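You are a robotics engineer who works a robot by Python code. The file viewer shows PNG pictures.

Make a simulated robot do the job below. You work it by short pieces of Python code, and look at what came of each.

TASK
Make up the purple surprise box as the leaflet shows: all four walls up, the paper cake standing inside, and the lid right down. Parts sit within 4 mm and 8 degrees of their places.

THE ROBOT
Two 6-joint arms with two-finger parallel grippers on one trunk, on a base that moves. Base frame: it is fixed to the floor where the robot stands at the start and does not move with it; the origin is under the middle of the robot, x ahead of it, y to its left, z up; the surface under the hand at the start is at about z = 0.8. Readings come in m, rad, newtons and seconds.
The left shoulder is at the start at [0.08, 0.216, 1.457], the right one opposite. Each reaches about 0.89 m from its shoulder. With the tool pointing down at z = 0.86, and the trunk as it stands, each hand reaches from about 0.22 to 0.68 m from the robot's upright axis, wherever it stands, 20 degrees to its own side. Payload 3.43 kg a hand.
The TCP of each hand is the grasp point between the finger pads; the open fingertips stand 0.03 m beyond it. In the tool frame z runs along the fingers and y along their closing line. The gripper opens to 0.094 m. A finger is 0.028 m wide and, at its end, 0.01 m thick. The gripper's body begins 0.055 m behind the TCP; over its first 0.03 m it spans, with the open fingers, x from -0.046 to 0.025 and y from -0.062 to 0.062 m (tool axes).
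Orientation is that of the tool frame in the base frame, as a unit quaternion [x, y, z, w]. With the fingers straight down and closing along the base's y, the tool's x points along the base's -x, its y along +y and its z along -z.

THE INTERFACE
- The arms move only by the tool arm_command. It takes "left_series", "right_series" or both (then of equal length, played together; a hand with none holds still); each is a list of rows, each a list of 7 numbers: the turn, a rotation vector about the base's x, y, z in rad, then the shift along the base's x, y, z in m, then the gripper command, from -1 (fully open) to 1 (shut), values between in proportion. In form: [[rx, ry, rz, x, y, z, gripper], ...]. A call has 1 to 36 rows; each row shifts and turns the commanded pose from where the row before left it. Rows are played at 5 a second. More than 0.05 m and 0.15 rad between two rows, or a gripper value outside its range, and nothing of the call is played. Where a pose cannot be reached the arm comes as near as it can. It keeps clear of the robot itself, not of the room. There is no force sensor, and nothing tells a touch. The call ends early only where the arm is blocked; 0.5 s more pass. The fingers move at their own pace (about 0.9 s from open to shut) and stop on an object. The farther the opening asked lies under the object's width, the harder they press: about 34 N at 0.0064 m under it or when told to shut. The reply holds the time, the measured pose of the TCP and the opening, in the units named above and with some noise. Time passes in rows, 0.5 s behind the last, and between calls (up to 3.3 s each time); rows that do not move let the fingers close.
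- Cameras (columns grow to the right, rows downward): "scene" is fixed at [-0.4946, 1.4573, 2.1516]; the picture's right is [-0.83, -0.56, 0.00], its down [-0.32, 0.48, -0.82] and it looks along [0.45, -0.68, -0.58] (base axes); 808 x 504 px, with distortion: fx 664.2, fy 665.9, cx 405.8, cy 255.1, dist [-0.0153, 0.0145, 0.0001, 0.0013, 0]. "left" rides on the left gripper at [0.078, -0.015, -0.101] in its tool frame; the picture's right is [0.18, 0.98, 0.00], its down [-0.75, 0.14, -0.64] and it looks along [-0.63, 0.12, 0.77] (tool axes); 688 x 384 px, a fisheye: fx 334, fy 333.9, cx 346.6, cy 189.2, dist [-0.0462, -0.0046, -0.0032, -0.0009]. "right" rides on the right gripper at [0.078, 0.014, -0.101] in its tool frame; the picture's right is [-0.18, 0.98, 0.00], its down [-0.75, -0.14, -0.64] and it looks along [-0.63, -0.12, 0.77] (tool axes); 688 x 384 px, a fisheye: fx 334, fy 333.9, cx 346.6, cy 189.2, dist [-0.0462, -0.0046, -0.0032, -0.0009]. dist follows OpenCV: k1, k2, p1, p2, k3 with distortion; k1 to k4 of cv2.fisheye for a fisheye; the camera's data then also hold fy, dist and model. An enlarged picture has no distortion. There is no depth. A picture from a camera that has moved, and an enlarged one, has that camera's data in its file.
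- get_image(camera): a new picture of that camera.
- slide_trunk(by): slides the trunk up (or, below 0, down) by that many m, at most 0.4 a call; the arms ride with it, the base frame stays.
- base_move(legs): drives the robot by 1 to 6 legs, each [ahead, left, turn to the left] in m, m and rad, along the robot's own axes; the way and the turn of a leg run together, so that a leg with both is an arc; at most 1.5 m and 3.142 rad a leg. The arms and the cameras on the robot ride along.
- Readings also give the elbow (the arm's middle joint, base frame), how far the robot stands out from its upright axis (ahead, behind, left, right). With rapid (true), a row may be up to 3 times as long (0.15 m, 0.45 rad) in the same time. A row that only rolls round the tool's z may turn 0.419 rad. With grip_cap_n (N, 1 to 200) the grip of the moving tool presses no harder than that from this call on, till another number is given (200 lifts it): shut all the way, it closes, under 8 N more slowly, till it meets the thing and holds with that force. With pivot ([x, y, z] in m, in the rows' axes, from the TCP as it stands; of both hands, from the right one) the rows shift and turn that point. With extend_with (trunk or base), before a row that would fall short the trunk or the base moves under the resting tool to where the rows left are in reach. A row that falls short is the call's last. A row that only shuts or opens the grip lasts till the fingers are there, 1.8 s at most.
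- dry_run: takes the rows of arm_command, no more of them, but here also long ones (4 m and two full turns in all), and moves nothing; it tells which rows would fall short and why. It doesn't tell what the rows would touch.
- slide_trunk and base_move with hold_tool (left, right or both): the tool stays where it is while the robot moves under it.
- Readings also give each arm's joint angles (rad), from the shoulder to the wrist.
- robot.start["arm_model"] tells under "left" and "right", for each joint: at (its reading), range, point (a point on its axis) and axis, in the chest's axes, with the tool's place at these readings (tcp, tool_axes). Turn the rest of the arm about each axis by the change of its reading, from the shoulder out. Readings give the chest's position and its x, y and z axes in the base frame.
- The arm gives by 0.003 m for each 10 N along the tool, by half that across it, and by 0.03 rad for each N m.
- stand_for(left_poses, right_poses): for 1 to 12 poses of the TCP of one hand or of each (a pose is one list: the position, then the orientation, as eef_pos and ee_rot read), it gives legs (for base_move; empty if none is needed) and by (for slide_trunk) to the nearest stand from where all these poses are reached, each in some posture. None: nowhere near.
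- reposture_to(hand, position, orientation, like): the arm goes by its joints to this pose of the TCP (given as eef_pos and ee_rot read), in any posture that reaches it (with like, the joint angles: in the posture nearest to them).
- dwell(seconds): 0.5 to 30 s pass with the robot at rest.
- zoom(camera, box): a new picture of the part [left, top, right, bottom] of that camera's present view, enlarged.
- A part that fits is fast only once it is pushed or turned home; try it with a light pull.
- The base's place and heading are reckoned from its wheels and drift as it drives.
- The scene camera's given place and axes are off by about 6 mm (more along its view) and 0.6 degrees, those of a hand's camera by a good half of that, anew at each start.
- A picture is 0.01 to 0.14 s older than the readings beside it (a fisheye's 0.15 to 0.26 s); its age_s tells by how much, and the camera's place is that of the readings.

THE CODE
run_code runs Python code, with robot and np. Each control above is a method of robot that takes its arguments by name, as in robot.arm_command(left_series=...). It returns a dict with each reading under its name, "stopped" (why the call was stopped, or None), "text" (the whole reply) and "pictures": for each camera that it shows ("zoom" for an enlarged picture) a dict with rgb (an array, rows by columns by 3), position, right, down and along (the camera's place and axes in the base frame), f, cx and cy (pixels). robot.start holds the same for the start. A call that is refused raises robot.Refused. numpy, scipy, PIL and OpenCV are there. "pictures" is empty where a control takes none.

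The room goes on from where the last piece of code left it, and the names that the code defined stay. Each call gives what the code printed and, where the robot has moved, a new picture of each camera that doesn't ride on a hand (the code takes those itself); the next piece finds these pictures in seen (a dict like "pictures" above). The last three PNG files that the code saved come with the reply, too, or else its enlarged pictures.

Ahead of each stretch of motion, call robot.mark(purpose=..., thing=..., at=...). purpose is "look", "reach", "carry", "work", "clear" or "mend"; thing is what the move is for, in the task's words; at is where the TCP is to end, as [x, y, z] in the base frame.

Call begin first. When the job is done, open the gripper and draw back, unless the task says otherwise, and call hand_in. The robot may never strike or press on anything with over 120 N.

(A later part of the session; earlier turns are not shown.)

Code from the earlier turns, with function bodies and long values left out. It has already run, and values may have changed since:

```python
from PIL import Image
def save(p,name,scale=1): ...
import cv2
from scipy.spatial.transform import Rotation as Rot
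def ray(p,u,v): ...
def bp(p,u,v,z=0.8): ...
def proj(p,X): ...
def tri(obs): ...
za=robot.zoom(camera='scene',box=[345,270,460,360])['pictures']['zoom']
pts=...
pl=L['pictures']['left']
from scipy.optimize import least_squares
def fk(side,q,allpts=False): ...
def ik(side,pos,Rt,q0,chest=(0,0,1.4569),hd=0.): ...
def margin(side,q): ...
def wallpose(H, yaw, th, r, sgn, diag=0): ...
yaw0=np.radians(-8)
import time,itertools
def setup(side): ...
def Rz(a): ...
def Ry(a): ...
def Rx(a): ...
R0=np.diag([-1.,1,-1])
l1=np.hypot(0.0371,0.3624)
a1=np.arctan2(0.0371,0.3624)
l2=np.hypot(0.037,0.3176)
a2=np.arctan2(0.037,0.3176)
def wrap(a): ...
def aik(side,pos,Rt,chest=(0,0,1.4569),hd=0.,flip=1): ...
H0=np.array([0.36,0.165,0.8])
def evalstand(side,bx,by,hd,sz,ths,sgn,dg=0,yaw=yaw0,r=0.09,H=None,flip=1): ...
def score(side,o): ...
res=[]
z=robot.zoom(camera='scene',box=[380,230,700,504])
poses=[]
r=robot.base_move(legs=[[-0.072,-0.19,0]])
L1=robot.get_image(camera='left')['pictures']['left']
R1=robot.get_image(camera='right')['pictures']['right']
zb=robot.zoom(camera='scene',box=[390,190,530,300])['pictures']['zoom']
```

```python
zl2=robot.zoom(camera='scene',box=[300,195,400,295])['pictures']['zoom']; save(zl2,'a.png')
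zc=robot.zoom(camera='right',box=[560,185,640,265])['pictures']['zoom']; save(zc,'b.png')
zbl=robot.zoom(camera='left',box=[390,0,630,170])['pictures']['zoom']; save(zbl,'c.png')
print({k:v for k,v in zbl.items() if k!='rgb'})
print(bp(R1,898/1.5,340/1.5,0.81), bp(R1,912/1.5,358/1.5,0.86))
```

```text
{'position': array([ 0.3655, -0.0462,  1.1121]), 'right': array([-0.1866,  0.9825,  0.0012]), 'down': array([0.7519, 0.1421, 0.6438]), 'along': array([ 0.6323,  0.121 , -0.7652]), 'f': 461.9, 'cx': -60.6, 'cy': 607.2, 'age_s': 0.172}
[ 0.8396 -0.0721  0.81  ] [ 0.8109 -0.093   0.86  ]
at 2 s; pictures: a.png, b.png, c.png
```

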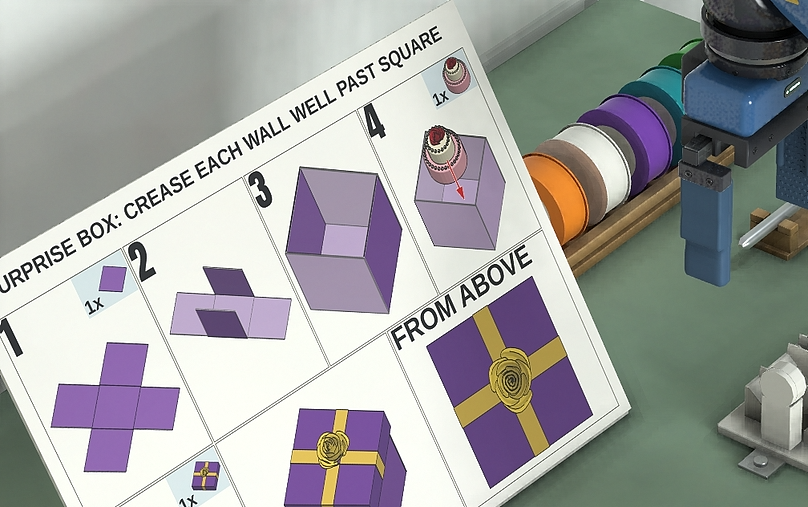

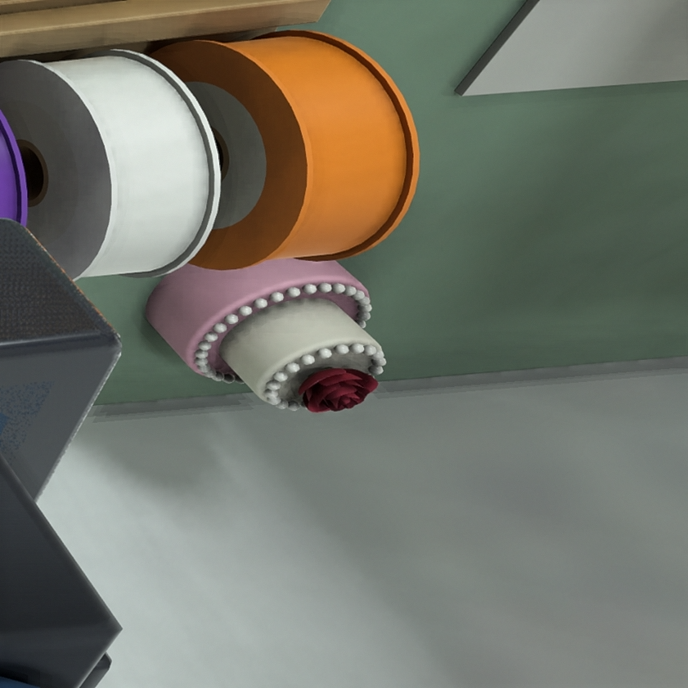

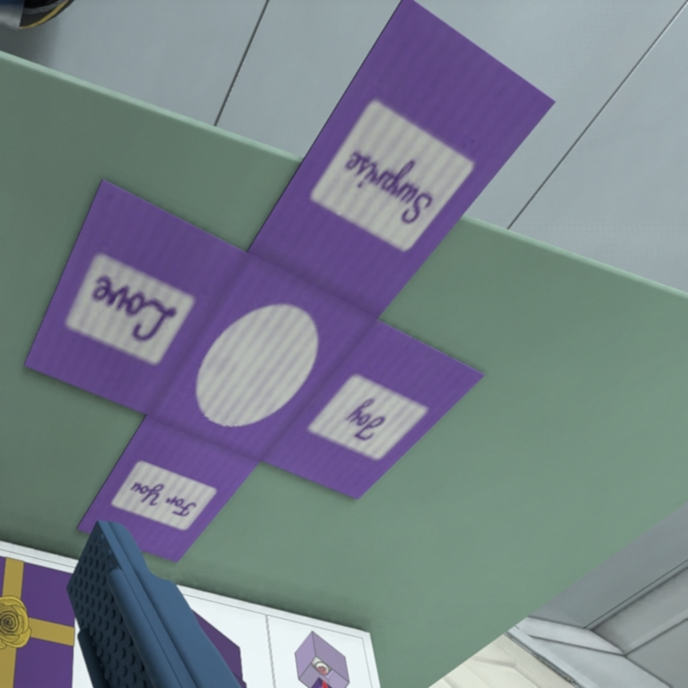

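```python
ptsL=dict(Su1=(404,-3),Su2=(555,101),c_near_left=(378,318),Jo1=(485,375),Jo2=(357,499),c_far_left=(259,462),FY1=(178,562),FY2=(77,528),c_far_right=(146,415),Lo1=(24,366),Lo2=(102,179),c_near_right=(248,251))
for k,(u,v) in ptsL.items(): print(k,bp(zbl,u,v,0.802),tri([(zbl,u,v),(za,*pts[k])]))
print(tri([(pl,417/1.5,62/1.5),(zbl,77,528)]),tri([(pl,554/1.5,101/1.5),(zbl,178,562)]),tri([(pl,727/1.5,35/1.5),(zbl,357,499)]))
print('edge',bp(zbl,0,50,0.8),bp(zbl,300,157,0.8),bp(zbl,687,295,0.8))
# scene check with the robot's fingertips
st=r
def toolpts(st,side,P):
    return np.array(st[side+'_eef_pos'])+Rot.from_quat(st[side+'_ee_rot']).apply(P)
zf=robot.zoom(camera='scene',box=[395,195,445,260])['pictures']['zoom']
im=np.ascontiguousarray(zf['rgb']).copy()
for sy in (1,-1):
    for P in [[0.014,sy*0.047,0.03],[-0.014,sy*0.047,0.03],[0.014,sy*0.057,0.03],[-0.014,sy*0.057,0.03]]:
        u,v=proj(zf,toolpts(st,'left',P))[0]; cv2.circle(im,(int(u),int(v)),2,(255,0,0),-1); print(P,u,v)
Image.fromarray(im).resize((im.shape[1]*2,im.shape[0]*2),Image.LANCZOS).save('a.png')
```

```text
Su1 [0.2601 0.1308 0.802 ] (array([0.2583, 0.1422, 0.7857]), [0.004285922408480728, 0.004285922408480793])
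Su2 [0.2725 0.2229 0.802 ] (array([0.271 , 0.2353, 0.7893]), [0.0026651355828107015, 0.0026651355828107132])
c_near_left [0.3613 0.2102 0.802 ] (array([0.3619, 0.2219, 0.7884]), [0.0008056624104935391, 0.0008056624104933828])
Jo1 [0.3752 0.2989 0.802 ] (array([0.3751, 0.3102, 0.7916]), [0.00044703335441936696, 0.00044703335441935465])
Jo2 [0.4629 0.2846 0.802 ] (array([0.4645, 0.2958, 0.7902]), [0.0021082512264723715, 0.0021082512264723667])
c_far_left [0.4511 0.1963 0.802 ] (array([0.4535, 0.207 , 0.7873]), [0.00161721201175783, 0.0016172120117579321])
FY1 [0.5387 0.1841 0.802 ] (array([0.543 , 0.1934, 0.787 ]), [0.0036349481870362145, 0.0036349481870358766])
FY2 [0.5242 0.0917 0.802 ] (array([0.5313, 0.0993, 0.783 ]), [0.002371692638043286, 0.0023716926380431564])
c_far_right [0.4364 0.1044 0.802 ] (array([0.4394, 0.1127, 0.7838]), [0.001154143268366546, 0.0011541432683665242])
Lo1 [0.4234 0.0177 0.802 ] (array([0.4284, 0.0228, 0.7779]), [0.0005151751862213313, 0.0005151751862214241])
Lo2 [0.3358 0.0301 0.802 ] (array([0.3369, 0.0373, 0.7801]), [0.0036854465303839453, 0.003685446530383965])
c_near_right [0.3477 0.118  0.802 ] (array([0.3486, 0.1283, 0.7845]), [0.0020372681100306127, 0.002037268110030805])
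(array([0.5269, 0.0944, 0.7961]), [0.0002680845346542689, 0.0002680845346540606]) (array([0.5393, 0.1862, 0.7994]), [0.0008793695711155684, 0.0008793695711156856]) (array([0.4626, 0.2856, 0.8013]), [0.0006552249084676755, 0.0006552249084676594])
edge [ 0.3049 -0.0303  0.8   ] [0.3103 0.1219 0.8   ] [0.3192 0.3744 0.8   ]
[0.014, 0.047, 0.03] 370.98958013068307 380.17284907941104
[-0.014, 0.047, 0.03] 312.4915156854948 358.4255016677779
[0.014, 0.057, 0.03] 357.3490738158912 391.9715771418335
[-0.014, 0.057, 0.03] 298.74280287700213 370.08145969212177
[0.014, -0.047, 0.03] 494.9718923834546 272.93096574590976
[-0.014, -0.047, 0.03] 437.48246100129643 252.46000276491475
[0.014, -0.057, 0.03] 507.72688767505605 261.89818460054323
[-0.014, -0.057, 0.03] 450.34378963752886 241.5563560883602
at 2 s; pictures: a.png
```

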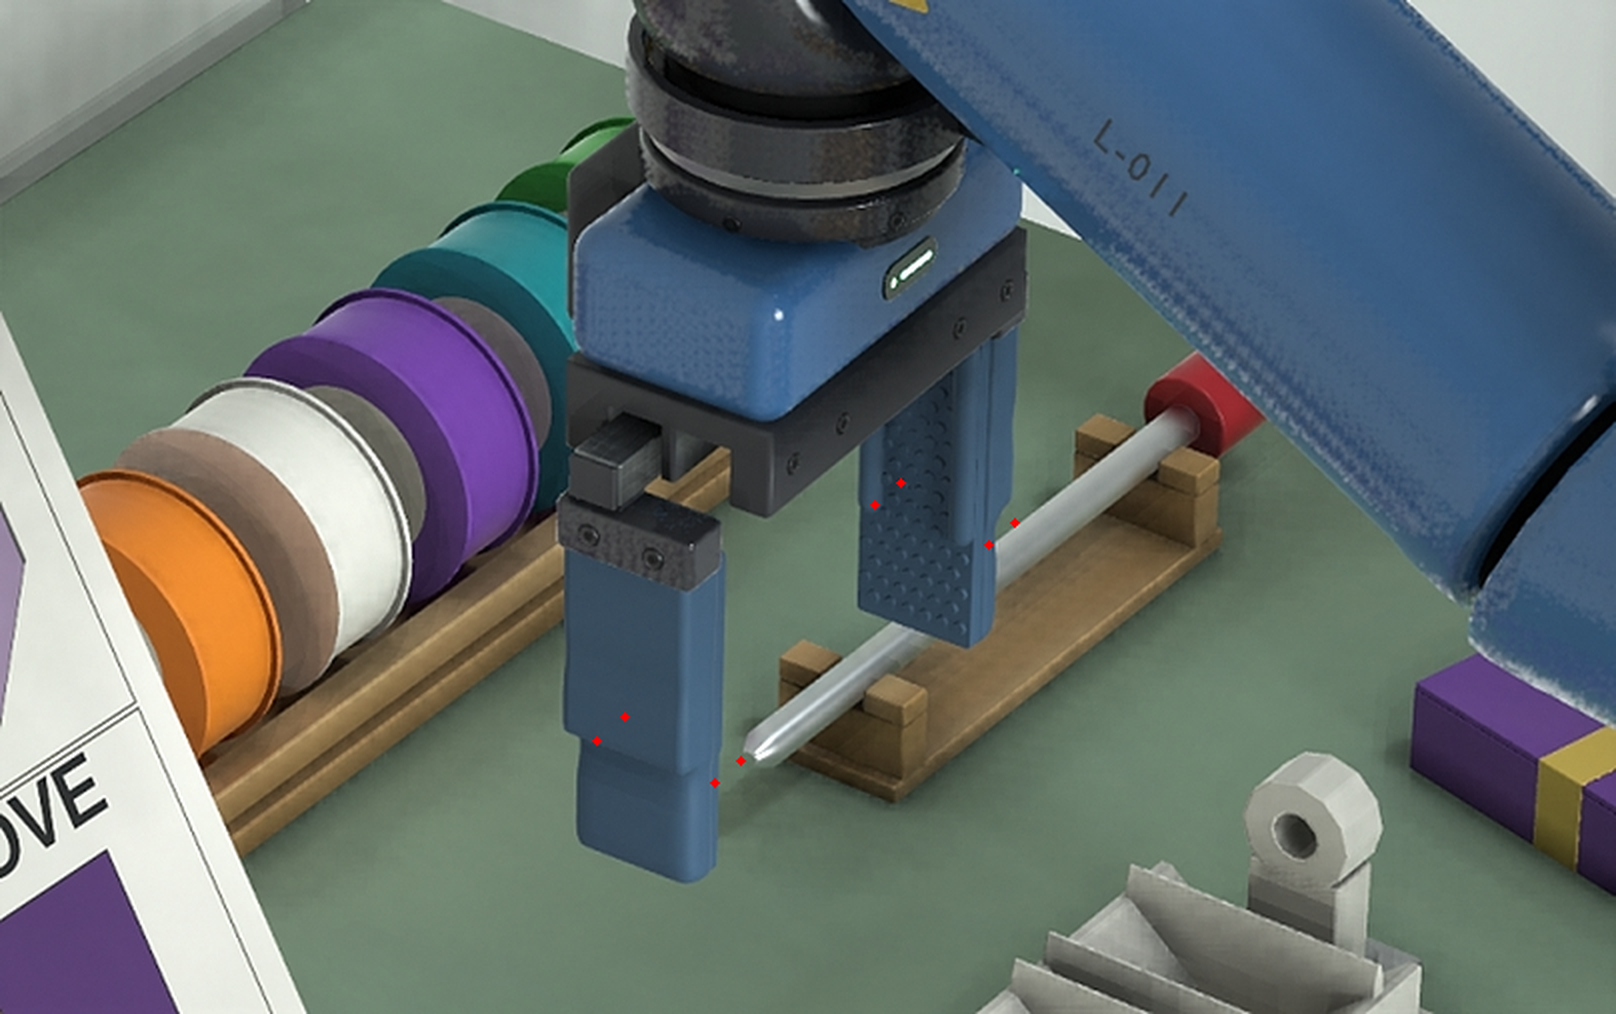

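```python
from scipy.spatial.transform import Slerp
from scipy.interpolate import CubicSpline, PchipInterpolator
def pose_of(st,side): return np.array(st[side+'_eef_pos'],float),Rot.from_quat(st[side+'_ee_rot']).as_matrix()
CMD={s:list(pose_of(r,s))+[-1.0] for s in ('left','right')}
ST=r
def gw(w): return float(np.clip(1-2*w/0.094,-1,1))
def torows(side,poses):
    p0,R0_,g0=CMD[side]; rows=[]
    for p,Rm,g in poses:
        rows.append([float(x) for x in list(Rot.from_matrix(Rm@R0_.T).as_rotvec())+list(np.array(p)-p0)+[g]]); p0,R0_=np.array(p),Rm
    return rows
def rowstat(rows):
    a=np.array(rows); return len(a),round(np.linalg.norm(a[:,:3],axis=1).max(),3),round(np.linalg.norm(a[:,3:6],axis=1).max(),4)
def ease(s,k=0.5): return (1-k)*s+k*(3*s*s-2*s**3)
def path(way,vmax=0.035,wmax=0.12,k=0.6,n=None):
    # smooth path through waypoints [(p,R,g)...] (first = start), even pace, eased
    P=np.array([w[0] for w in way]); Rs=Rot.from_matrix(np.array([w[1] for w in way])); G=np.array([w[2] for w in way])
    seg=[max(np.linalg.norm(P[i+1]-P[i])/vmax,(Rs[i+1]*Rs[i].inv()).magnitude()/wmax,1e-3) for i in range(len(way)-1)]
    t=np.r_[0,np.cumsum(seg)]; sp=PchipInterpolator(t,P); sl=Slerp(t,Rs)
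    n=n or max(2,int(np.ceil(t[-1]*(1+k/2))))
    ts=np.clip([ease((i+1)/n,k)*t[-1] for i in range(n)],0,t[-1])
    return [(sp(x),sl(x).as_matrix(),float(np.interp(x,t,G))) for x in ts]
def go(side,poses,dry=False,verbose=True,**kw):
    global ST
    rows=torows(side,poses)
    if dry:
        o=robot.dry_run(**{side+'_series':rows[:36]}); print(rowstat(rows),o['text']); return o
    for i in range(0,len(rows),36):
        o=robot.arm_command(**{side+'_series':rows[i:i+36]},**kw); ST=o
        j=min(i+36,len(rows))-1
        CMD[side]=[np.array(poses[j][0]),poses[j][1],poses[j][2]]
        p,Rm=pose_of(o,side); ep=p-CMD[side][0]; er=Rot.from_matrix(Rm@CMD[side][1].T).as_rotvec()
        if verbose: print(rowstat(rows[i:i+36]),'stopped:',o['stopped'],'pos',p,'err',ep,er,'w',o[side+'_gripper_width'],'q',o[side+'_joint angles'],'chest',o['chest position'])
        if o['stopped']: print(o['text']); return o
    return o
def chest(): 
    ax=np.array(ST['chest axes']); return np.array(ST['chest position']),np.arctan2(ax[0][1],ax[0][0])
def showq(side,poses,step=2,dz=0):
    c,hd=chest(); c=c+[0,0,dz]
    for p,Rm,g in poses[::step]+[poses[-1]]:
        q,d=aik(side,p,Rm,c,hd); print(p,'tip',p+0.03*Rm[:,2],q,round(d,3))
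H=np.array([0.3545,0.1641,0.801]); yaw=np.radians(-8.8)
pa,Ra=wallpose(H,yaw,0,0.135,-1)
pv,Rv=wallpose(H,yaw,np.radians(20),0.155,-1)
p0,R0_,g0=CMD['left']
Rm_=Slerp([0,1],Rot.from_matrix([R0_,Rv]))(0.6).as_matrix()
way=[(p0,R0_,-1),(np.array([0.30,0.13,0.955]),Rm_,-0.5),(pv,Rv,gw(0.045)),(pa,Ra,gw(0.04))]
ps=path(way); showq('left',ps,dz=-0.026); go('left',ps,dry=True)
for th in (90,110,120,125,130,135):
    c,hd=chest(); print(th,aik('left',*wallpose(H,yaw,np.radians(th),0.088,-1),c+[0,0,-0.026],hd))
```

```text
[ 0.4387 -0.0242  1.0113] tip [ 0.4393 -0.0249  0.9813] [-0.1027  0.275   0.      1.8113  0.0239 -2.0634  0.1432] 0.479
[ 0.422  -0.0017  1.0096] tip [ 0.4245 -0.0043  0.9798] [-0.0218  0.1922  0.      1.9176  0.0937 -2.0236  0.1773] 0.453
[0.4    0.0266 1.0046] tip [0.4051 0.0218 0.9754] [ 0.0975  0.0833  0.      2.027   0.1904 -1.9463  0.2082] 0.424
[0.374  0.0577 0.9952] tip [0.3826 0.0507 0.9673] [ 0.2568 -0.0428  0.      2.1111  0.312  -1.8281  0.2147] 0.401
[0.3455 0.0887 0.9814] tip [0.3579 0.08   0.9556] [ 0.4544 -0.171   0.      2.1475  0.4601 -1.6864  0.1759] 0.391
[0.3157 0.117  0.9645] tip [0.3322 0.1075 0.9413] [ 0.6802 -0.2808  0.      2.127   0.6351 -1.5614  0.0866] 0.397
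[0.2841 0.1416 0.9444] tip [0.3045 0.1323 0.9245] [ 0.9249 -0.3583  0.      2.0519  0.824  -1.4939 -0.0419] 0.418
[0.247  0.1653 0.9138] tip [0.2708 0.1571 0.8975] [ 1.1995 -0.3882  0.      1.9006  0.9963 -1.5087 -0.2089] 0.457
[0.2189 0.1817 0.8798] tip [0.2452 0.1754 0.8669] [ 1.4163 -0.3696  0.      1.7013  1.1198 -1.5412 -0.3327] 0.505
[0.2106 0.1864 0.8502] tip [0.2387 0.182  0.8407] [ 1.5143 -0.3342  0.      1.4947  1.2355 -1.53   -0.4196] 0.55
[0.2126 0.1861 0.8261] tip [0.2419 0.1816 0.8212] [ 1.5445 -0.2333  0.      1.2034  1.3638 -1.5841 -0.6127] 0.603
[0.218  0.1853 0.8076] tip [0.2476 0.1807 0.8063] [ 1.5293 -0.1193  0.      0.9084  1.4603 -1.6217 -0.787 ] 0.644
[0.2211 0.1848 0.801 ] tip [0.2507 0.1802 0.801 ] [ 1.5143 -0.0623  0.      0.7694  1.4954 -1.635  -0.8661] 0.658
(24, np.float64(0.116), np.float64(0.0271)) left hand would fall short: row 11, 12, 13, 14, 15, 16, 17, 18, 19, 20, 21, 22, 23, 24 (row 11: the arm would meet the robot's body; short by 0.008 m and 0.035 rad; another posture of the arm reaches the last pose; with extend_with the robot looks for a place from which the rows are in reach)
90 (array([ 0.3829,  0.0495,  0.    ,  1.7112,  0.    , -1.7607,  1.0324]), np.float64(0.5029902219900434))
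110 (array([ 0.2717,  0.3031,  0.    ,  1.323 , -0.1526, -1.9421,  1.1109]), np.float64(0.5827294993950539))
120 (array([ 0.2337,  0.4546,  0.    ,  1.0227, -0.2066, -1.9604,  1.1501]), np.float64(0.6296520830486032))
125 (array([ 0.2181,  0.5522,  0.    ,  0.8152, -0.2261, -1.9364,  1.178 ]), np.float64(0.6539045312514422))
130 (array([ 0.2045,  0.7083,  0.    ,  0.4761, -0.2373, -1.8427,  1.2252]), np.float64(0.6783798558124731))
135 (None, np.float64(0.702878265957219))
at 2 s; pictures: scene
```

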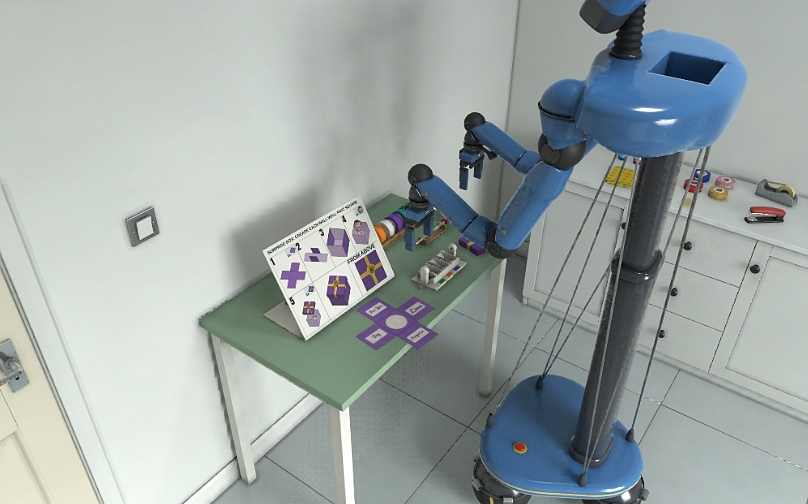

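```python
def drytxt(side,poses):
    return robot.dry_run(**{side+'_series':torows(side,poses)})['text']
c,hd=chest()
def q2pose(side,q):
    p,Rm=fk(side,q); return c+Rz(hd)@p,Rz(hd)@Rm
for q1 in (0.4,0.7,1.0,1.3,1.55):
    qs=[np.array([q1,q2,0,1.5,0,-1.4,0]) for q2 in np.arange(0.1,-0.5,-0.04)]
    pre=[np.array([a,0.25,0,1.5,0,-1.5,0]) for a in np.linspace(-0.1,q1,6)]
    t=drytxt('left',[(*q2pose('left',q),-1) for q in pre+qs])
    import re
    m=re.search(r'\(row (\d+):',t)
    print(q1, qs[int(m.group(1))-7][1] if m else None, t[-200:] if not m else t[m.start():m.start()+90])
ps=[(*wallpose(H,yaw,np.radians(th),0.088,-1),-1) for th in list(range(90,-1,-10))]+[(pa,Ra,-1)]
print(drytxt('left',ps)); showq('left',ps,1)
```

```text
0.4 -0.42000000000000004 (row 20: the arm would meet the robot's body; short by 0.011 m and 0.017 rad; the last pos
0.7 -0.26 (row 16: the arm would meet the robot's body; short by 0.004 m and 0.0 rad; no clear postu
1.0 -0.22 (row 15: the arm would meet the robot's body; short by 0.004 m and 0.0 rad; no clear postu
1.3 -0.26 (row 16: the arm would meet the robot's body; short by 0.025 m and 0.035 rad; no clear pos
1.55 -0.26 (row 16: the arm would meet the robot's body; short by 0.01 m and 0.017 rad; no clear post
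left hand would fall short: row 5, 6, 7, 8, 9, 10, 11 (row 5: the arm would meet the robot's body; short by 0.017 m and 0.175 rad; another posture of the arm reaches the last pose; with extend_with the robot looks for a place from which the rows are in reach)
[0.3545 0.1641 0.889 ] tip [0.3545 0.1641 0.859 ] [ 0.3829  0.0471  0.      1.6327  0.     -1.6797  1.0324] 0.521
[0.3394 0.1664 0.8877] tip [0.3445 0.1656 0.8581] [ 0.4618 -0.0705  0.      1.7484  0.1007 -1.5353  0.9571] 0.494
[0.3248 0.1687 0.8837] tip [0.3349 0.1671 0.8555] [ 0.5596 -0.176   0.      1.81    0.2309 -1.3711  0.8397] 0.48
[0.311  0.1708 0.8772] tip [0.3258 0.1685 0.8512] [ 0.677  -0.2612  0.      1.8161  0.4059 -1.2129  0.6607] 0.478
[0.2986 0.1728 0.8684] tip [0.3177 0.1698 0.8454] [ 0.8101 -0.3169  0.      1.7665  0.6358 -1.0977  0.4101] 0.49
[0.2879 0.1744 0.8576] tip [0.3106 0.1709 0.8383] [ 0.9489 -0.3363  0.      1.6624  0.9025 -1.0589  0.1091] 0.514
[0.2792 0.1758 0.845 ] tip [0.3049 0.1718 0.83  ] [ 1.0781 -0.3166  0.      1.5042  1.1594 -1.101  -0.1922] 0.548
[0.2728 0.1768 0.8311] tip [0.3006 0.1724 0.8208] [ 1.1816 -0.2566  0.      1.2861  1.3753 -1.1996 -0.463 ] 0.589
[0.2689 0.1774 0.8163] tip [0.2981 0.1728 0.8111] [ 1.2478 -0.1462  0.      0.9807  1.5518 -1.3302 -0.7192] 0.635
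[0.2675 0.1776 0.801 ] tip [0.2972 0.173  0.801 ] [ 1.2705  0.1491  0.      0.2955  1.7017 -1.5087 -1.1302] 0.684
[0.2211 0.1848 0.801 ] tip [0.2507 0.1802 0.801 ] [ 1.5143  0.138   0.      0.316   1.4818 -1.6142 -1.1187] 0.683
[0.2211 0.1848 0.801 ] tip [0.2507 0.1802 0.801 ] [ 1.5143  0.138   0.      0.316   1.4818 -1.6142 -1.1187] 0.683
at 2 s; pictures: scene
```

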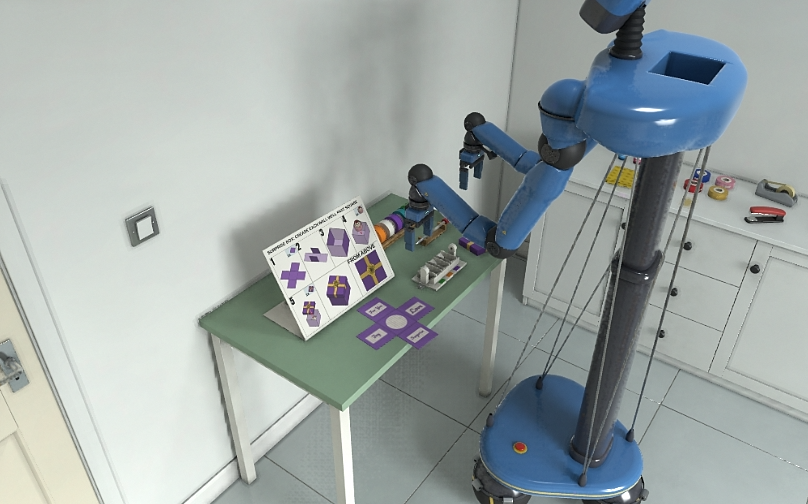

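```python
H0=H.copy(); yaw0=yaw
res=[]
for bx,by,sz in itertools.product(np.arange(-0.14,0.05,0.01),np.arange(-0.42,-0.2,0.02),np.arange(1.28,1.46,0.01)):
    o=evalstand('left',bx,by,0,sz,[-1,0,35,45,55,110,120,130],-1,yaw=yaw,r=0.088)
    if o is None: continue
    s=min(o[:,1].min()+0.2,(2.007+o[:,5]).min(),((0.683-o[:,7])*8).min(),1.86-o[:,0].max())
    res.append((s,bx,by,sz))
res.sort(key=lambda r:-r[0]); print(np.array(res[:10]))
print(evalstand('left',*res[0][1:3],0,res[0][3],[-1,0,20,40,60,90,110,120,130],-1,yaw=yaw,r=0.088))
poses=[]
for th in [-1,0,30,45,60,90,110,125]:
    p,Rt=wallpose(H,yaw,np.radians(max(th,0)),0.088,-1)
    if th<0: p=p-0.045*Rt[:,2]
    poses.append(list(p)+list(Rot.from_matrix(Rt).as_quat()))
print(robot.stand_for(left_poses=poses)['text'])
for dg in (10,15,20):
  res2=[]
  for bx,by,sz in itertools.product(np.arange(-0.14,0.05,0.02),np.arange(-0.50,-0.2,0.02),np.arange(1.24,1.46,0.02)):
    o=evalstand('left',bx,by,0,sz,[-1,0,35,45,55,110,120,130],-1,dg=dg,yaw=yaw,r=0.088)
    if o is None: continue
    s=min(o[:,1].min()+0.2,(2.007+o[:,5]).min(),((0.683-o[:,7])*8).min(),1.86-o[:,0].max())
    res2.append((s,bx,by,sz))
  res2.sort(key=lambda r:-r[0]); print(dg,np.array(res2[:3]))
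```

```text
[[ 0.0372 -0.06   -0.3     1.4   ]
 [ 0.0334 -0.05   -0.3     1.41  ]
 [ 0.0329 -0.05   -0.36    1.37  ]
 [ 0.0325 -0.05   -0.3     1.4   ]
 [ 0.0325 -0.05   -0.34    1.38  ]
 [ 0.0323 -0.04   -0.3     1.41  ]
 [ 0.0316 -0.05   -0.32    1.4   ]
 [ 0.031  -0.05   -0.32    1.39  ]
 [ 0.0306 -0.04   -0.32    1.4   ]
 [ 0.03   -0.03   -0.3     1.41  ]]
[[ 1.5514  0.1707  0.      0.6265  1.4768 -1.6666 -0.7781  0.6699]
 [ 1.4174  0.1592  0.      0.6435  1.5707 -1.5709 -0.7681  0.6687]
 [ 1.3579 -0.0818  0.      1.3335  1.2542 -1.41   -0.2829  0.5809]
 [ 1.1904 -0.1341  0.      1.6742  0.8642 -1.3777  0.1235  0.5115]
 [ 0.9589 -0.0697  0.      1.8148  0.4661 -1.5031  0.4838  0.4784]
 [ 0.6384  0.177   0.      1.6479  0.     -1.8248  0.7788  0.5174]
 [ 0.4931  0.3924  0.      1.2843 -0.2238 -1.9507  0.8696  0.5895]
 [ 0.4405  0.5281  0.      0.9981 -0.3067 -1.9556  0.9232  0.6329]
 [ 0.399   0.7626  0.      0.4767 -0.3578 -1.8421  1.0296  0.6784]]
legs: None
by: None
10 [[ 0.1248 -0.04   -0.4     1.36  ]
 [ 0.112  -0.06   -0.38    1.36  ]
 [ 0.1111 -0.02   -0.46    1.32  ]]
15 [[ 0.1822 -0.04   -0.44    1.34  ]
 [ 0.1756 -0.04   -0.46    1.32  ]
 [ 0.1661 -0.02   -0.44    1.34  ]]
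20 [[ 0.2204 -0.04   -0.46    1.32  ]
 [ 0.2172 -0.04   -0.44    1.34  ]
 [ 0.2125 -0.04   -0.48    1.3   ]]
at 2 s; pictures: scene
```

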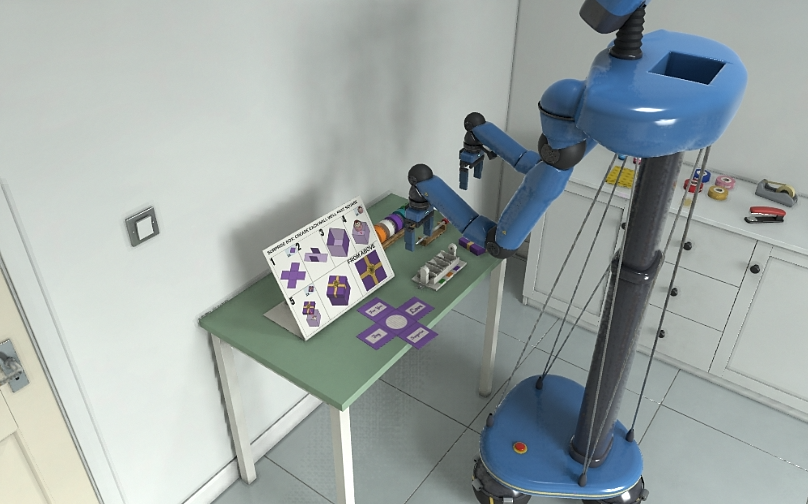

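```python
S=seen['scene']
print('wheel',bp(S,471,478,0.1),'base front',bp(S,480,440,0.25),bp(S,510,395,0.25),'leg',bp(S,484,397,0.0),'robot',ST['robot x, y, heading'])
print('jig top',tri([(L1,195/1.5,36/1.5),(zb,368,266)]))
robot.mark(purpose='reach',thing='near wall of the purple surprise box',at=[float(x) for x in pa])
r=robot.base_move(legs=[[0.028,-0.113,0]]); print(r['stopped'])
r=robot.slide_trunk(by=-0.05); print(r['text']); ST=r
CMD={s:list(pose_of(r,s))+[-1.0] for s in ('left','right')}
L2=robot.get_image(camera='left')['pictures']['left']; save(L2,'l.png',1.5)
R2=robot.get_image(camera='right')['pictures']['right']
p0,R0_,g0=CMD['left']
Rm_=Slerp([0,1],Rot.from_matrix([R0_,Rv]))(0.55).as_matrix()
way=[(p0,R0_,-1),(np.array([0.36,0.10,0.94]),Rm_,-0.5),(pv,Rv,gw(0.045)),(pa,Ra,gw(0.04))]
ps=path(way); showq('left',ps); 
arc=[(*wallpose(H,yaw,np.radians(th),0.088,-1),-1) for th in (0,15,30,40,50,60,75,90,105,120,130)]
print(len(ps),drytxt('left',ps+arc))
```

```text
wheel [0.1412 0.0787 0.1   ] base front [0.1456 0.0224 0.25  ] [ 0.1526 -0.2296  0.25  ] leg [ 0.3258 -0.3788  0.    ] robot [-0.0687, -0.1891, 0.007]
jig top (array([ 0.4419, -0.2563,  0.8086]), [0.007425610601828377, 0.007425610601828367])
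None
clock: 5.5
left_eef_pos: [0.4751, -0.1438, 0.9605]
left_ee_rot: [-0.001, 1.0, -0.001, 0.0]
left_gripper_width: 0.094
left_joint angles: [-0.131, 0.279, 0.0, 1.716, 0.0, -1.993, 0.131]
left_elbow: [0.1716, -0.1052, 1.0689]
right_eef_pos: [0.529, -0.5793, 0.9597]
right_ee_rot: [-0.001, 1.0, 0.001, 0.0]
right_gripper_width: 0.0937
right_joint angles: [0.122, 0.428, 0.0, 1.491, 0.0, -1.918, -0.122]
right_elbow: [0.22, -0.5423, 1.094]
trunk travel left (down, up): [-0.738, 0.102]
robot x, y, heading: [-0.0424, -0.2993, 0.005]
stands out: [0.618, 0.392, 0.367, 0.367]
chest position: [-0.0425, -0.303, 1.406]
chest axes: [[1.0, 0.0012, -0.0001], [-0.0012, 1.0, 0.0005], [0.0001, -0.0005, 1.0]]
[ 0.4717 -0.1302  0.9605] tip [ 0.4723 -0.131   0.9305] [-0.0886  0.2587  0.      1.7462  0.0254 -1.982   0.1286] 0.495
[ 0.461  -0.0927  0.9598] tip [ 0.4635 -0.0954  0.93  ] [ 0.0296  0.1925  0.      1.8313  0.0968 -1.9421  0.1209] 0.474
[ 0.4449 -0.0457  0.9579] tip [ 0.4501 -0.0506  0.9287] [ 0.1964  0.1162  0.      1.9104  0.203  -1.881   0.1017] 0.455
[0.4231 0.0051 0.9542] tip [ 0.4316 -0.0019  0.9263] [ 0.403   0.0429  0.      1.9588  0.3423 -1.807   0.0662] 0.442
[0.3959 0.054  0.9485] tip [0.4084 0.0453 0.9226] [ 0.6306 -0.018   0.      1.9646  0.5062 -1.7357  0.0173] 0.441
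[0.3645 0.0953 0.9411] tip [0.381  0.0857 0.918 ] [ 0.8555 -0.0659  0.      1.9323  0.6793 -1.6801 -0.0334] 0.449
[0.3206 0.13   0.9275] tip [0.341  0.1206 0.9076] [ 1.0961 -0.1098  0.      1.8634  0.8504 -1.6596 -0.11  ] 0.466
[0.265  0.161  0.9035] tip [0.2887 0.1528 0.8871] [ 1.3572 -0.1214  0.      1.7241  0.9944 -1.6897 -0.2186] 0.5
[0.223  0.1809 0.8759] tip [0.2493 0.1746 0.863 ] [ 1.5499 -0.0984  0.      1.5391  1.0977 -1.7068 -0.2932] 0.541
[0.2106 0.1864 0.8506] tip [0.2387 0.182  0.8411] [ 1.6301 -0.0739  0.      1.3545  1.1984 -1.6731 -0.3445] 0.577
[0.2122 0.1861 0.8273] tip [0.2414 0.1816 0.8224] [ 1.6502  0.0189  0.      1.0544  1.3145 -1.6951 -0.5327] 0.625
[0.2177 0.1853 0.808 ] tip [0.2473 0.1807 0.8067] [ 1.6403  0.1459  0.      0.7088  1.3903 -1.7112 -0.7336] 0.664
[0.2211 0.1848 0.801 ] tip [0.2507 0.1802 0.801 ] [ 1.63    0.2314  0.      0.5007  1.4106 -1.7132 -0.8502] 0.677
24 every row is in reach
at 5 s; pictures: scene, l.png
```

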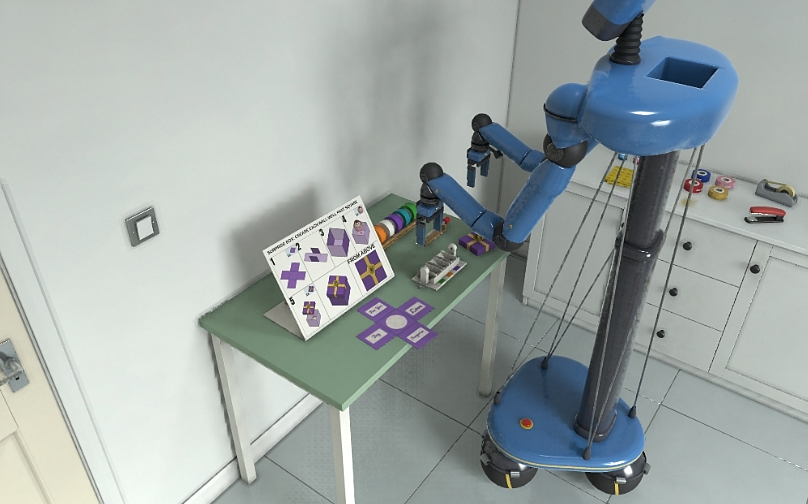

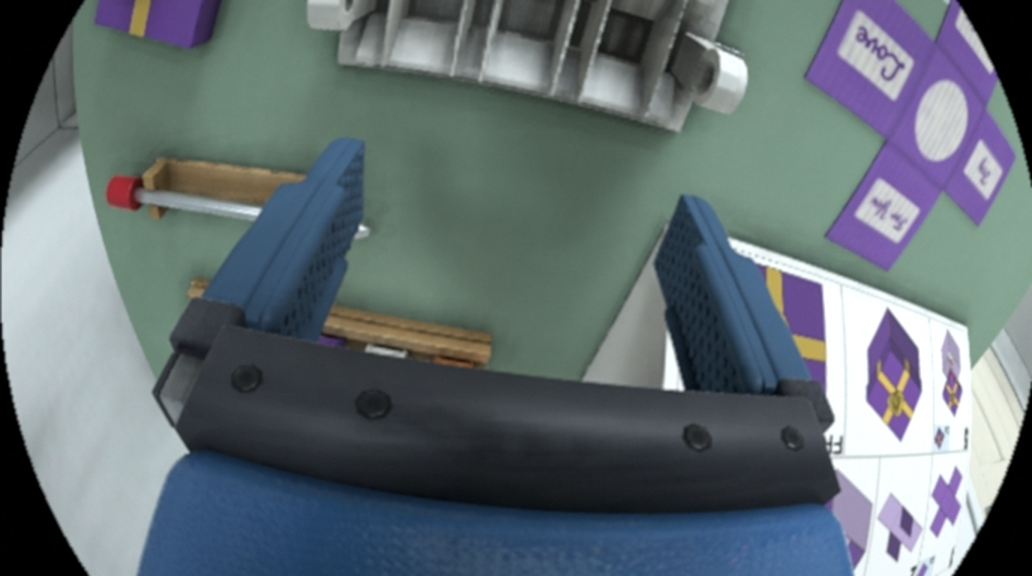

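```python
zb2=robot.zoom(camera='left',box=[520,0,688,190])['pictures']['zoom']; save(zb2,'c.png')
zlid2=robot.zoom(camera='left',box=[50,0,170,60])['pictures']['zoom']
zslid=robot.zoom(camera='scene',box=[445,215,510,270])['pictures']['zoom']; save(zslid,'lid_scene.png'); save(zlid2,'lid_left.png')
robot.mark(purpose='reach',thing='near wall of the purple surprise box',at=[float(x) for x in wallpose(H,yaw,0,0.088,-1)[0]])
pv2,Rv2=wallpose(H,yaw,np.radians(8),0.142,-1)
way=[(p0,R0_,-1),(np.array([0.36,0.10,0.94]),Rm_,-0.5),(*wallpose(H,yaw,np.radians(24),0.152,-1),gw(0.045)),(pv2,Rv2,gw(0.04))]
ps=path(way); go('left',ps)
L3=robot.get_image(camera='left')['pictures']['left']; save(L3,'l.png',1.5)
zs3=robot.zoom(camera='scene',box=[350,285,480,375])['pictures']['zoom']; save(zs3,'a.png'); save(zb2,'c.png'); S3=ST
```

```text
(23, np.float64(0.115), np.float64(0.0336)) stopped: None pos [0.2163 0.185  0.8208] err [ 0.0008 -0.0006  0.    ] [-0.0004  0.003   0.001 ] w 0.04 q [1.646, 0.035, 0.0, 0.991, 1.328, -1.688, -0.574] chest [-0.043, -0.3033, 1.4068]
at 12 s; pictures: scene, l.png, a.png, c.png
```

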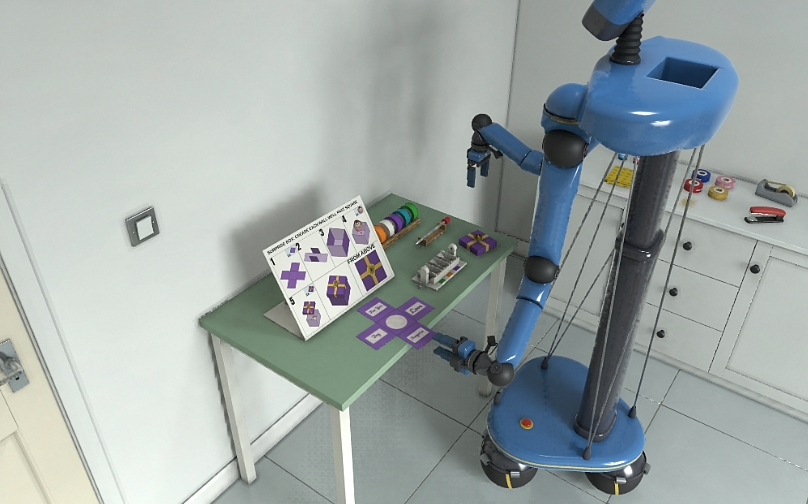

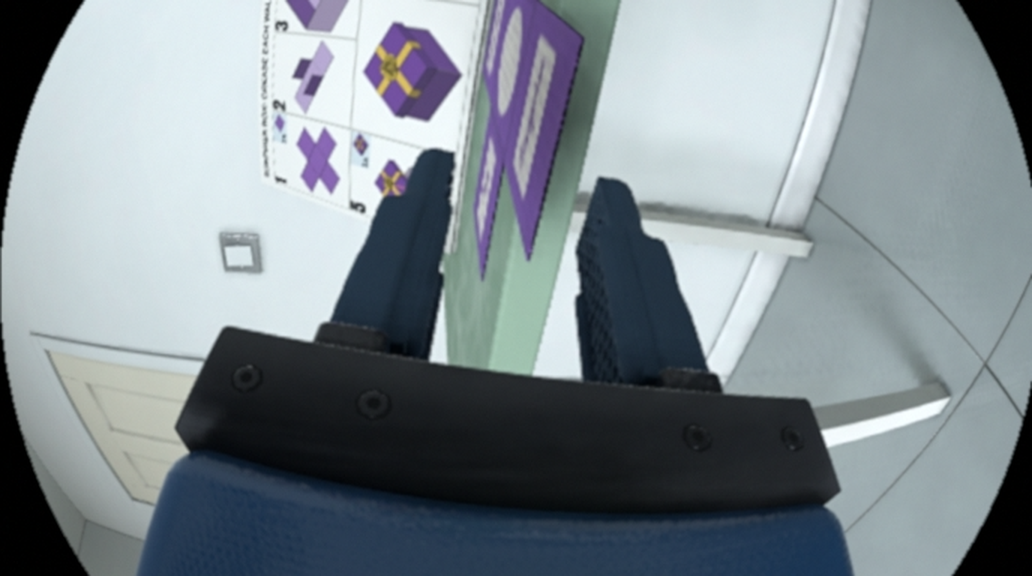

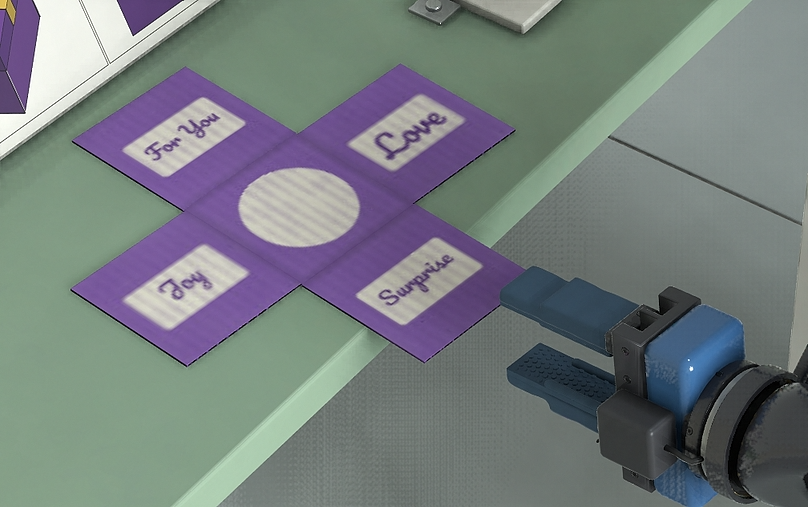

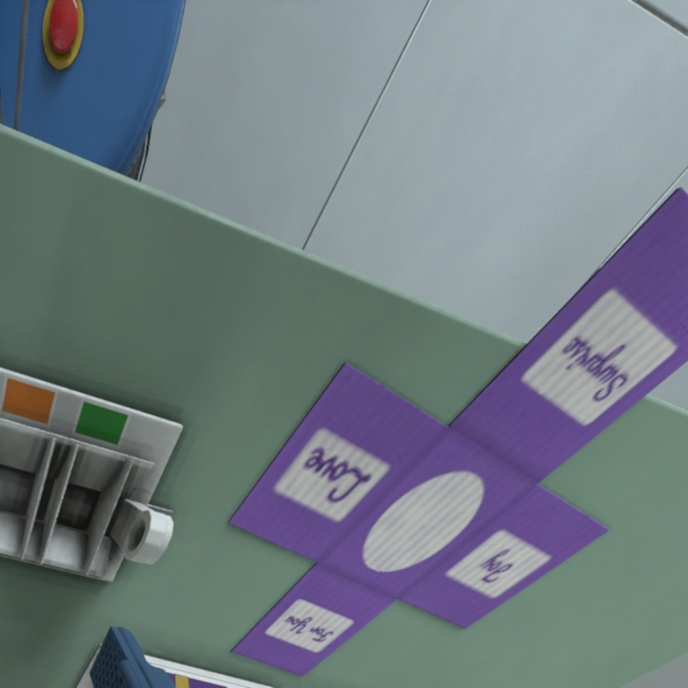

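```python
z3=robot.zoom(camera='left',box=[260,0,460,200])['pictures']['zoom']; save(z3,'a.png',1.5)
zs3b=robot.zoom(camera='scene',box=[410,315,470,365])['pictures']['zoom']; save(zs3b,'b.png',1.5)
print(z3['rgb'].shape,zs3b['rgb'].shape)
Image.open('lid_scene.png').save('c.png')
```

```text
(688, 688, 3) (507, 808, 3)
at 12 s; pictures: a.png, b.png, c.png
```

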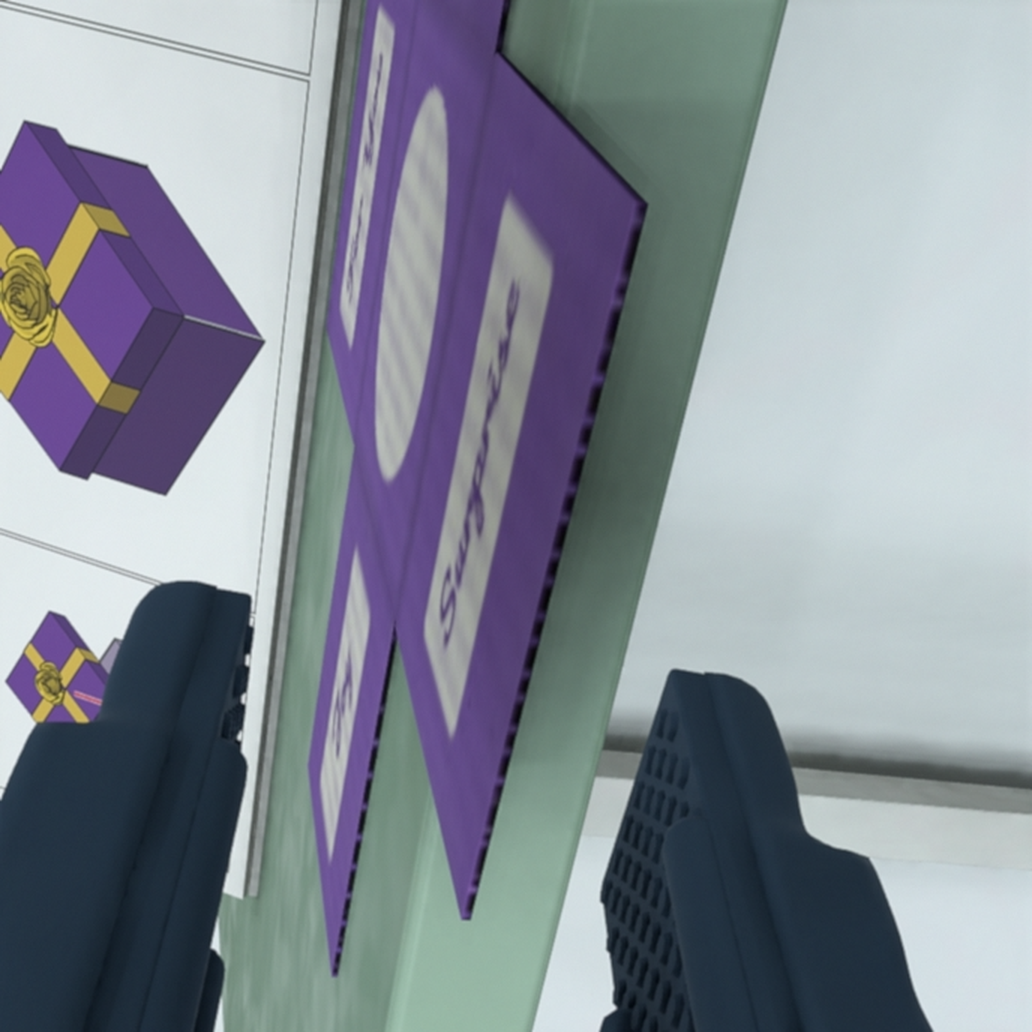

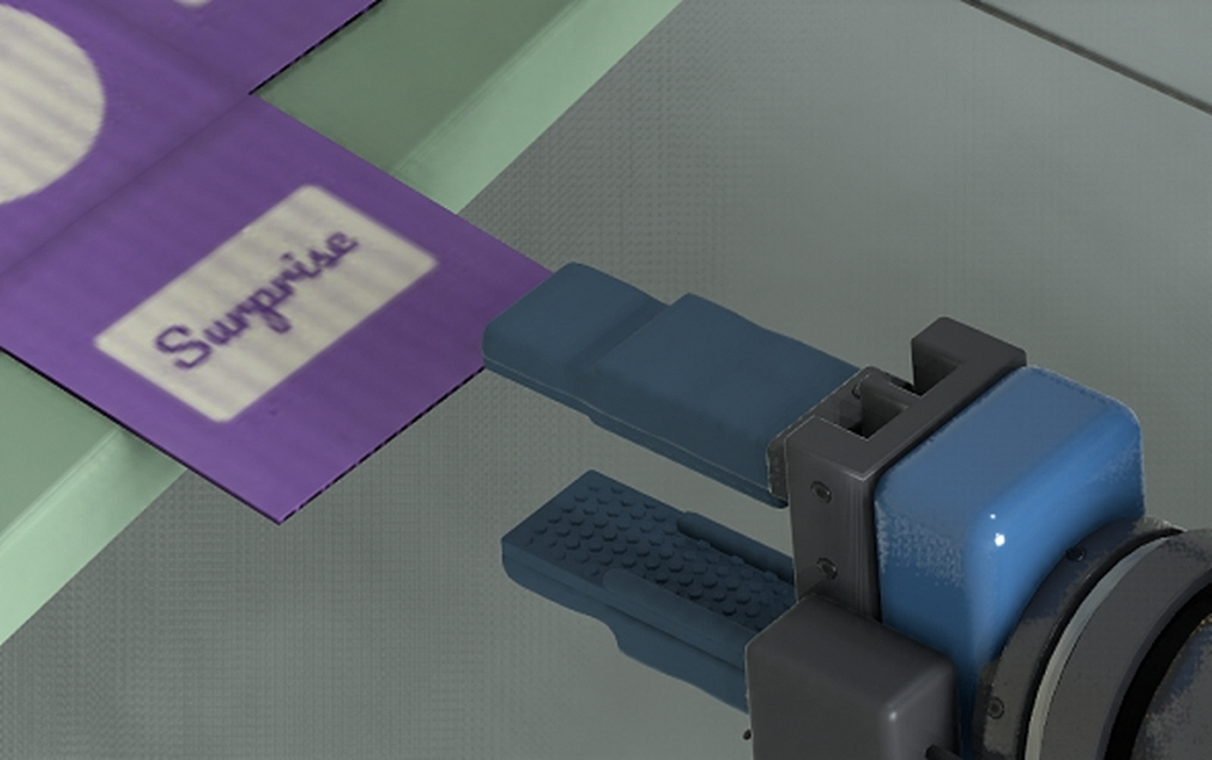

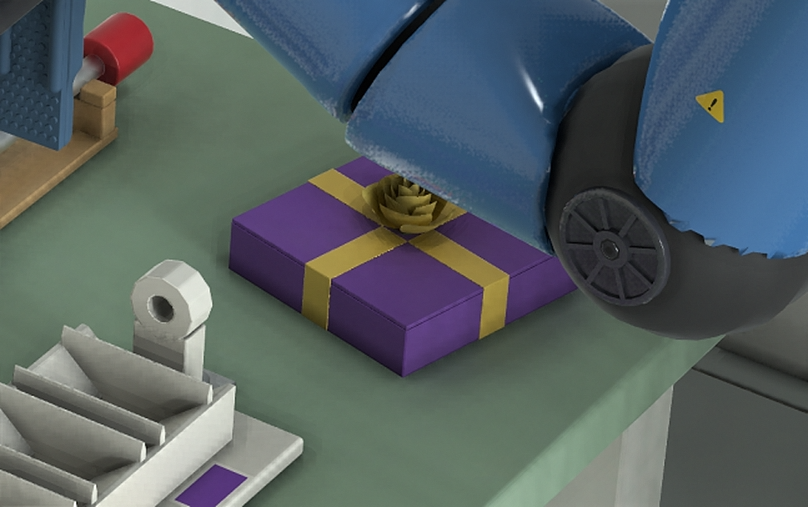

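```python
def corr(p,c,od=None):
    # c: 3 rot + 3 pos in the camera's own axes; od: odometry fix (x,y,yaw about the blank)
    A=np.stack([p['right'],p['down'],p['along']],1).astype(float)
    U,_,Vt=np.linalg.svd(A); A=U@Vt
    pos=np.array(p['position'],float)+A@c[3:6]; A=A@Rot.from_rotvec(c[:3]).as_matrix()
    if od is not None:
        Rr=Rz(od[2]); pos=Rr@pos+[od[0],od[1],0]; A=Rr@A
    q=dict(p); q.update(position=pos,right=A[:,0],down=A[:,1],along=A[:,2]); return q
def blankpts(b):
    cx,cy,yw,z,hx,hy,LA,LB=b
    D=dict(Su1=(-hx-LA,-hy),Su2=(-hx-LA,hy),c_near_left=(-hx,hy),Jo1=(-hx,hy+LB),Jo2=(hx,hy+LB),c_far_left=(hx,hy),FY1=(hx+LA,hy),FY2=(hx+LA,-hy),c_far_right=(hx,-hy),Lo1=(hx,-hy-LB),Lo2=(-hx,-hy-LB),c_near_right=(-hx,-hy))
    return {k:Rz(yw)@np.array([v[0],v[1],0])+[cx,cy,z] for k,v in D.items()}
pts2=dict(Su1=(681,187),c_near_left=(539,482),Jo1=(609,529),Jo2=(465,628),c_far_left=(397,599),FY1=(303,676),FY2=(231,651),c_far_right=(315,563),Lo1=(228,522),Lo2=(345,363),c_near_right=(449,425))
pts3={k:(u/1.5,v/1.5) for k,(u,v) in dict(Su1=(641,203),Su2=(463,918),c_near_right=(496,53),c_near_left=(395,622),Jo1=(332,975),Jo2=(308,769),c_far_left=(355,447),FY1=(328,328)).items()}
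ptsL0=dict(FY2=(417/1.5,62/1.5),FY1=(554/1.5,101/1.5),Jo2=(727/1.5,35/1.5))
def resid(x,show=False):
    cl,cs,b,od1,od0,hw=x[:6],x[6:12],x[12:20],x[20:23],x[23:26],x[26]
    B=blankpts(b); out=[]
    for p,c,od,P,sg in [(za,cs,None,pts,1.5),(zbl,cl,od1,ptsL,1.5),(zb2,cl,None,pts2,1.5),(z3,cl,None,pts3,1.5),(pl,cl,od0,ptsL0,1.)]:
        e=(proj(corr(p,c,od),[B[k] for k in P])-np.array(list(P.values())))/sg; out.append(e.ravel())
        if show: print(np.round(e.ravel()*sg,1))
    e=(proj(corr(zs3b,cs),toolpts(S3,'left',[[-hw,0.02,0.03],[hw,0.02,0.03]]))-np.array([[501,538],[592,469]])/1.5)/3; out.append(e.ravel())
    if show: print('tips scene',e.ravel()*3)
    e=(proj(corr(z3,cl),toolpts(S3,'left',[[hw,0.02,0.03],[-hw,0.02,0.03],[hw,-0.02,0.03]]))-np.array([[671,669],[601,900],[251,594]])/1.5)/4; out.append(e.ravel())
    if show: print('tips hand',e.ravel()*4)
    out+= [cl[:3]/0.005,cl[3:]/0.003,cs[:3]/0.008,cs[3:]/0.006,od1/[0.003,0.003,0.004],od0/[0.004,0.004,0.006],[(hw-0.0125)/0.001]]
    return np.concatenate(out)
x0=np.r_[np.zeros(12),0.399,0.157,yaw,0.802,0.045,0.046,0.089,0.089,np.zeros(6),0.0125]
sol=least_squares(resid,x0,x_scale=0.002); x=sol.x; resid(x,True)
sd=np.sqrt(np.diag(np.linalg.inv(sol.jac.T@sol.jac)))
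print('left',x[:6],'\nscene',x[6:12],'\nblank',x[12:20],np.degrees(x[14]),'\nsd',sd[12:20],'\nod',x[20:])
CL=x[:6].copy(); CS=x[6:12].copy(); BL=x[12:20].copy()
print('edge',[bp(corr(zb2,CL),u,v,0.8) for u,v in [(0,125),(304,250),(527,343),(687,410)]])
```

```text
[ 0.4 -0.9  1.2  0.9 -2.6  1.5  0.5 -0.1  1.7 -0.1  0.2 -0.1  1.4 -1.  -0.8 -0.3  0.3  0.4  0.3  0.8 -0.3 -0.3  1.   1.3]
[ 1.2 -1.7 -0.3  0.8 -1.1  0.7 -0.1 -1.3  0.4  0.2  1.4 -1.3 -0.6 -0.1 -0.3  1.1  0.6  0.5 -0.6  0.6  0.3  0.1 -1.2  1.6]
[-1.7  1.4 -1.1  1.   0.9 -0.6  0.1  0.4  0.9 -0.4  0.7  0.3  0.8  0.6  2.5 -0.1  0.8  1.5  1.7 -0.4 -0.1  2. ]
[-1.3 -0.   2.5  1.5 -1.1 -1.6  0.7  1.   2.1  2.3  0.8 -2.2 -0.9 -1.1 -1.9 -1.8]
[-0.4 -0.1 -0.1  0.3  0.4 -0.1]
tips scene [-4.3496 -1.2074 -2.9535 -3.4723]
tips hand [-7.758  -3.093  -6.4104 -8.4945  6.4343  2.3334]
left [-0.0004 -0.0112  0.001   0.0004  0.0001  0.0037] 
scene [ 0.0073  0.0044 -0.0058 -0.0043 -0.0048  0.0069] 
blank [ 0.4031  0.1535 -0.151   0.8011  0.0441  0.0457  0.0887  0.0874] -8.648823104939089 
sd [0.0005 0.0005 0.0022 0.0004 0.0002 0.0002 0.0003 0.0003] 
od [-0.     -0.0004  0.0016  0.0002 -0.0027 -0.0037  0.014 ]
edge [array([ 0.3035, -0.1774,  0.8   ]), array([ 0.3093, -0.0246,  0.8   ]), array([0.3151, 0.1203, 0.8   ]), array([0.3203, 0.2487, 0.8   ])]
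at 12 s; pictures: none, as the robot has not moved
```

```python
yaw=BL[2]; C=np.array([BL[0],BL[1],0.8007])
def nvec(y): return np.array([np.cos(y),np.sin(y),0])
H=C-0.045*nvec(yaw); RG=0.088
way=[tuple(CMD['left']),(*wallpose(H,yaw,np.radians(2),0.122,-1),gw(0.035)),(*wallpose(H,yaw,0,0.102,-1),gw(0.03)),(*wallpose(H,yaw,0,RG,-1),gw(0.02))]
ps=path(way,vmax=0.016,wmax=0.06); ps.append((ps[-1][0],ps[-1][1],1.0))
go('left',ps)
L4=robot.get_image(camera='left')['pictures']['left']; save(L4,'l.png',1.5)
zs4=robot.zoom(camera='scene',box=[350,285,480,375])['pictures']['zoom']; save(zs4,'a.png')
```

```text
(7, np.float64(0.043), np.float64(0.0134)) stopped: None pos [0.27   0.1723 0.8009] err [-0.0016 -0.0012  0.0002] [-0.0008  0.0031 -0.0001] w 0.0047 q [1.463, 0.169, 0.0, 0.599, 1.538, -1.6, -0.805] chest [-0.043, -0.3032, 1.4068]
at 14 s; pictures: scene, l.png, a.png
```

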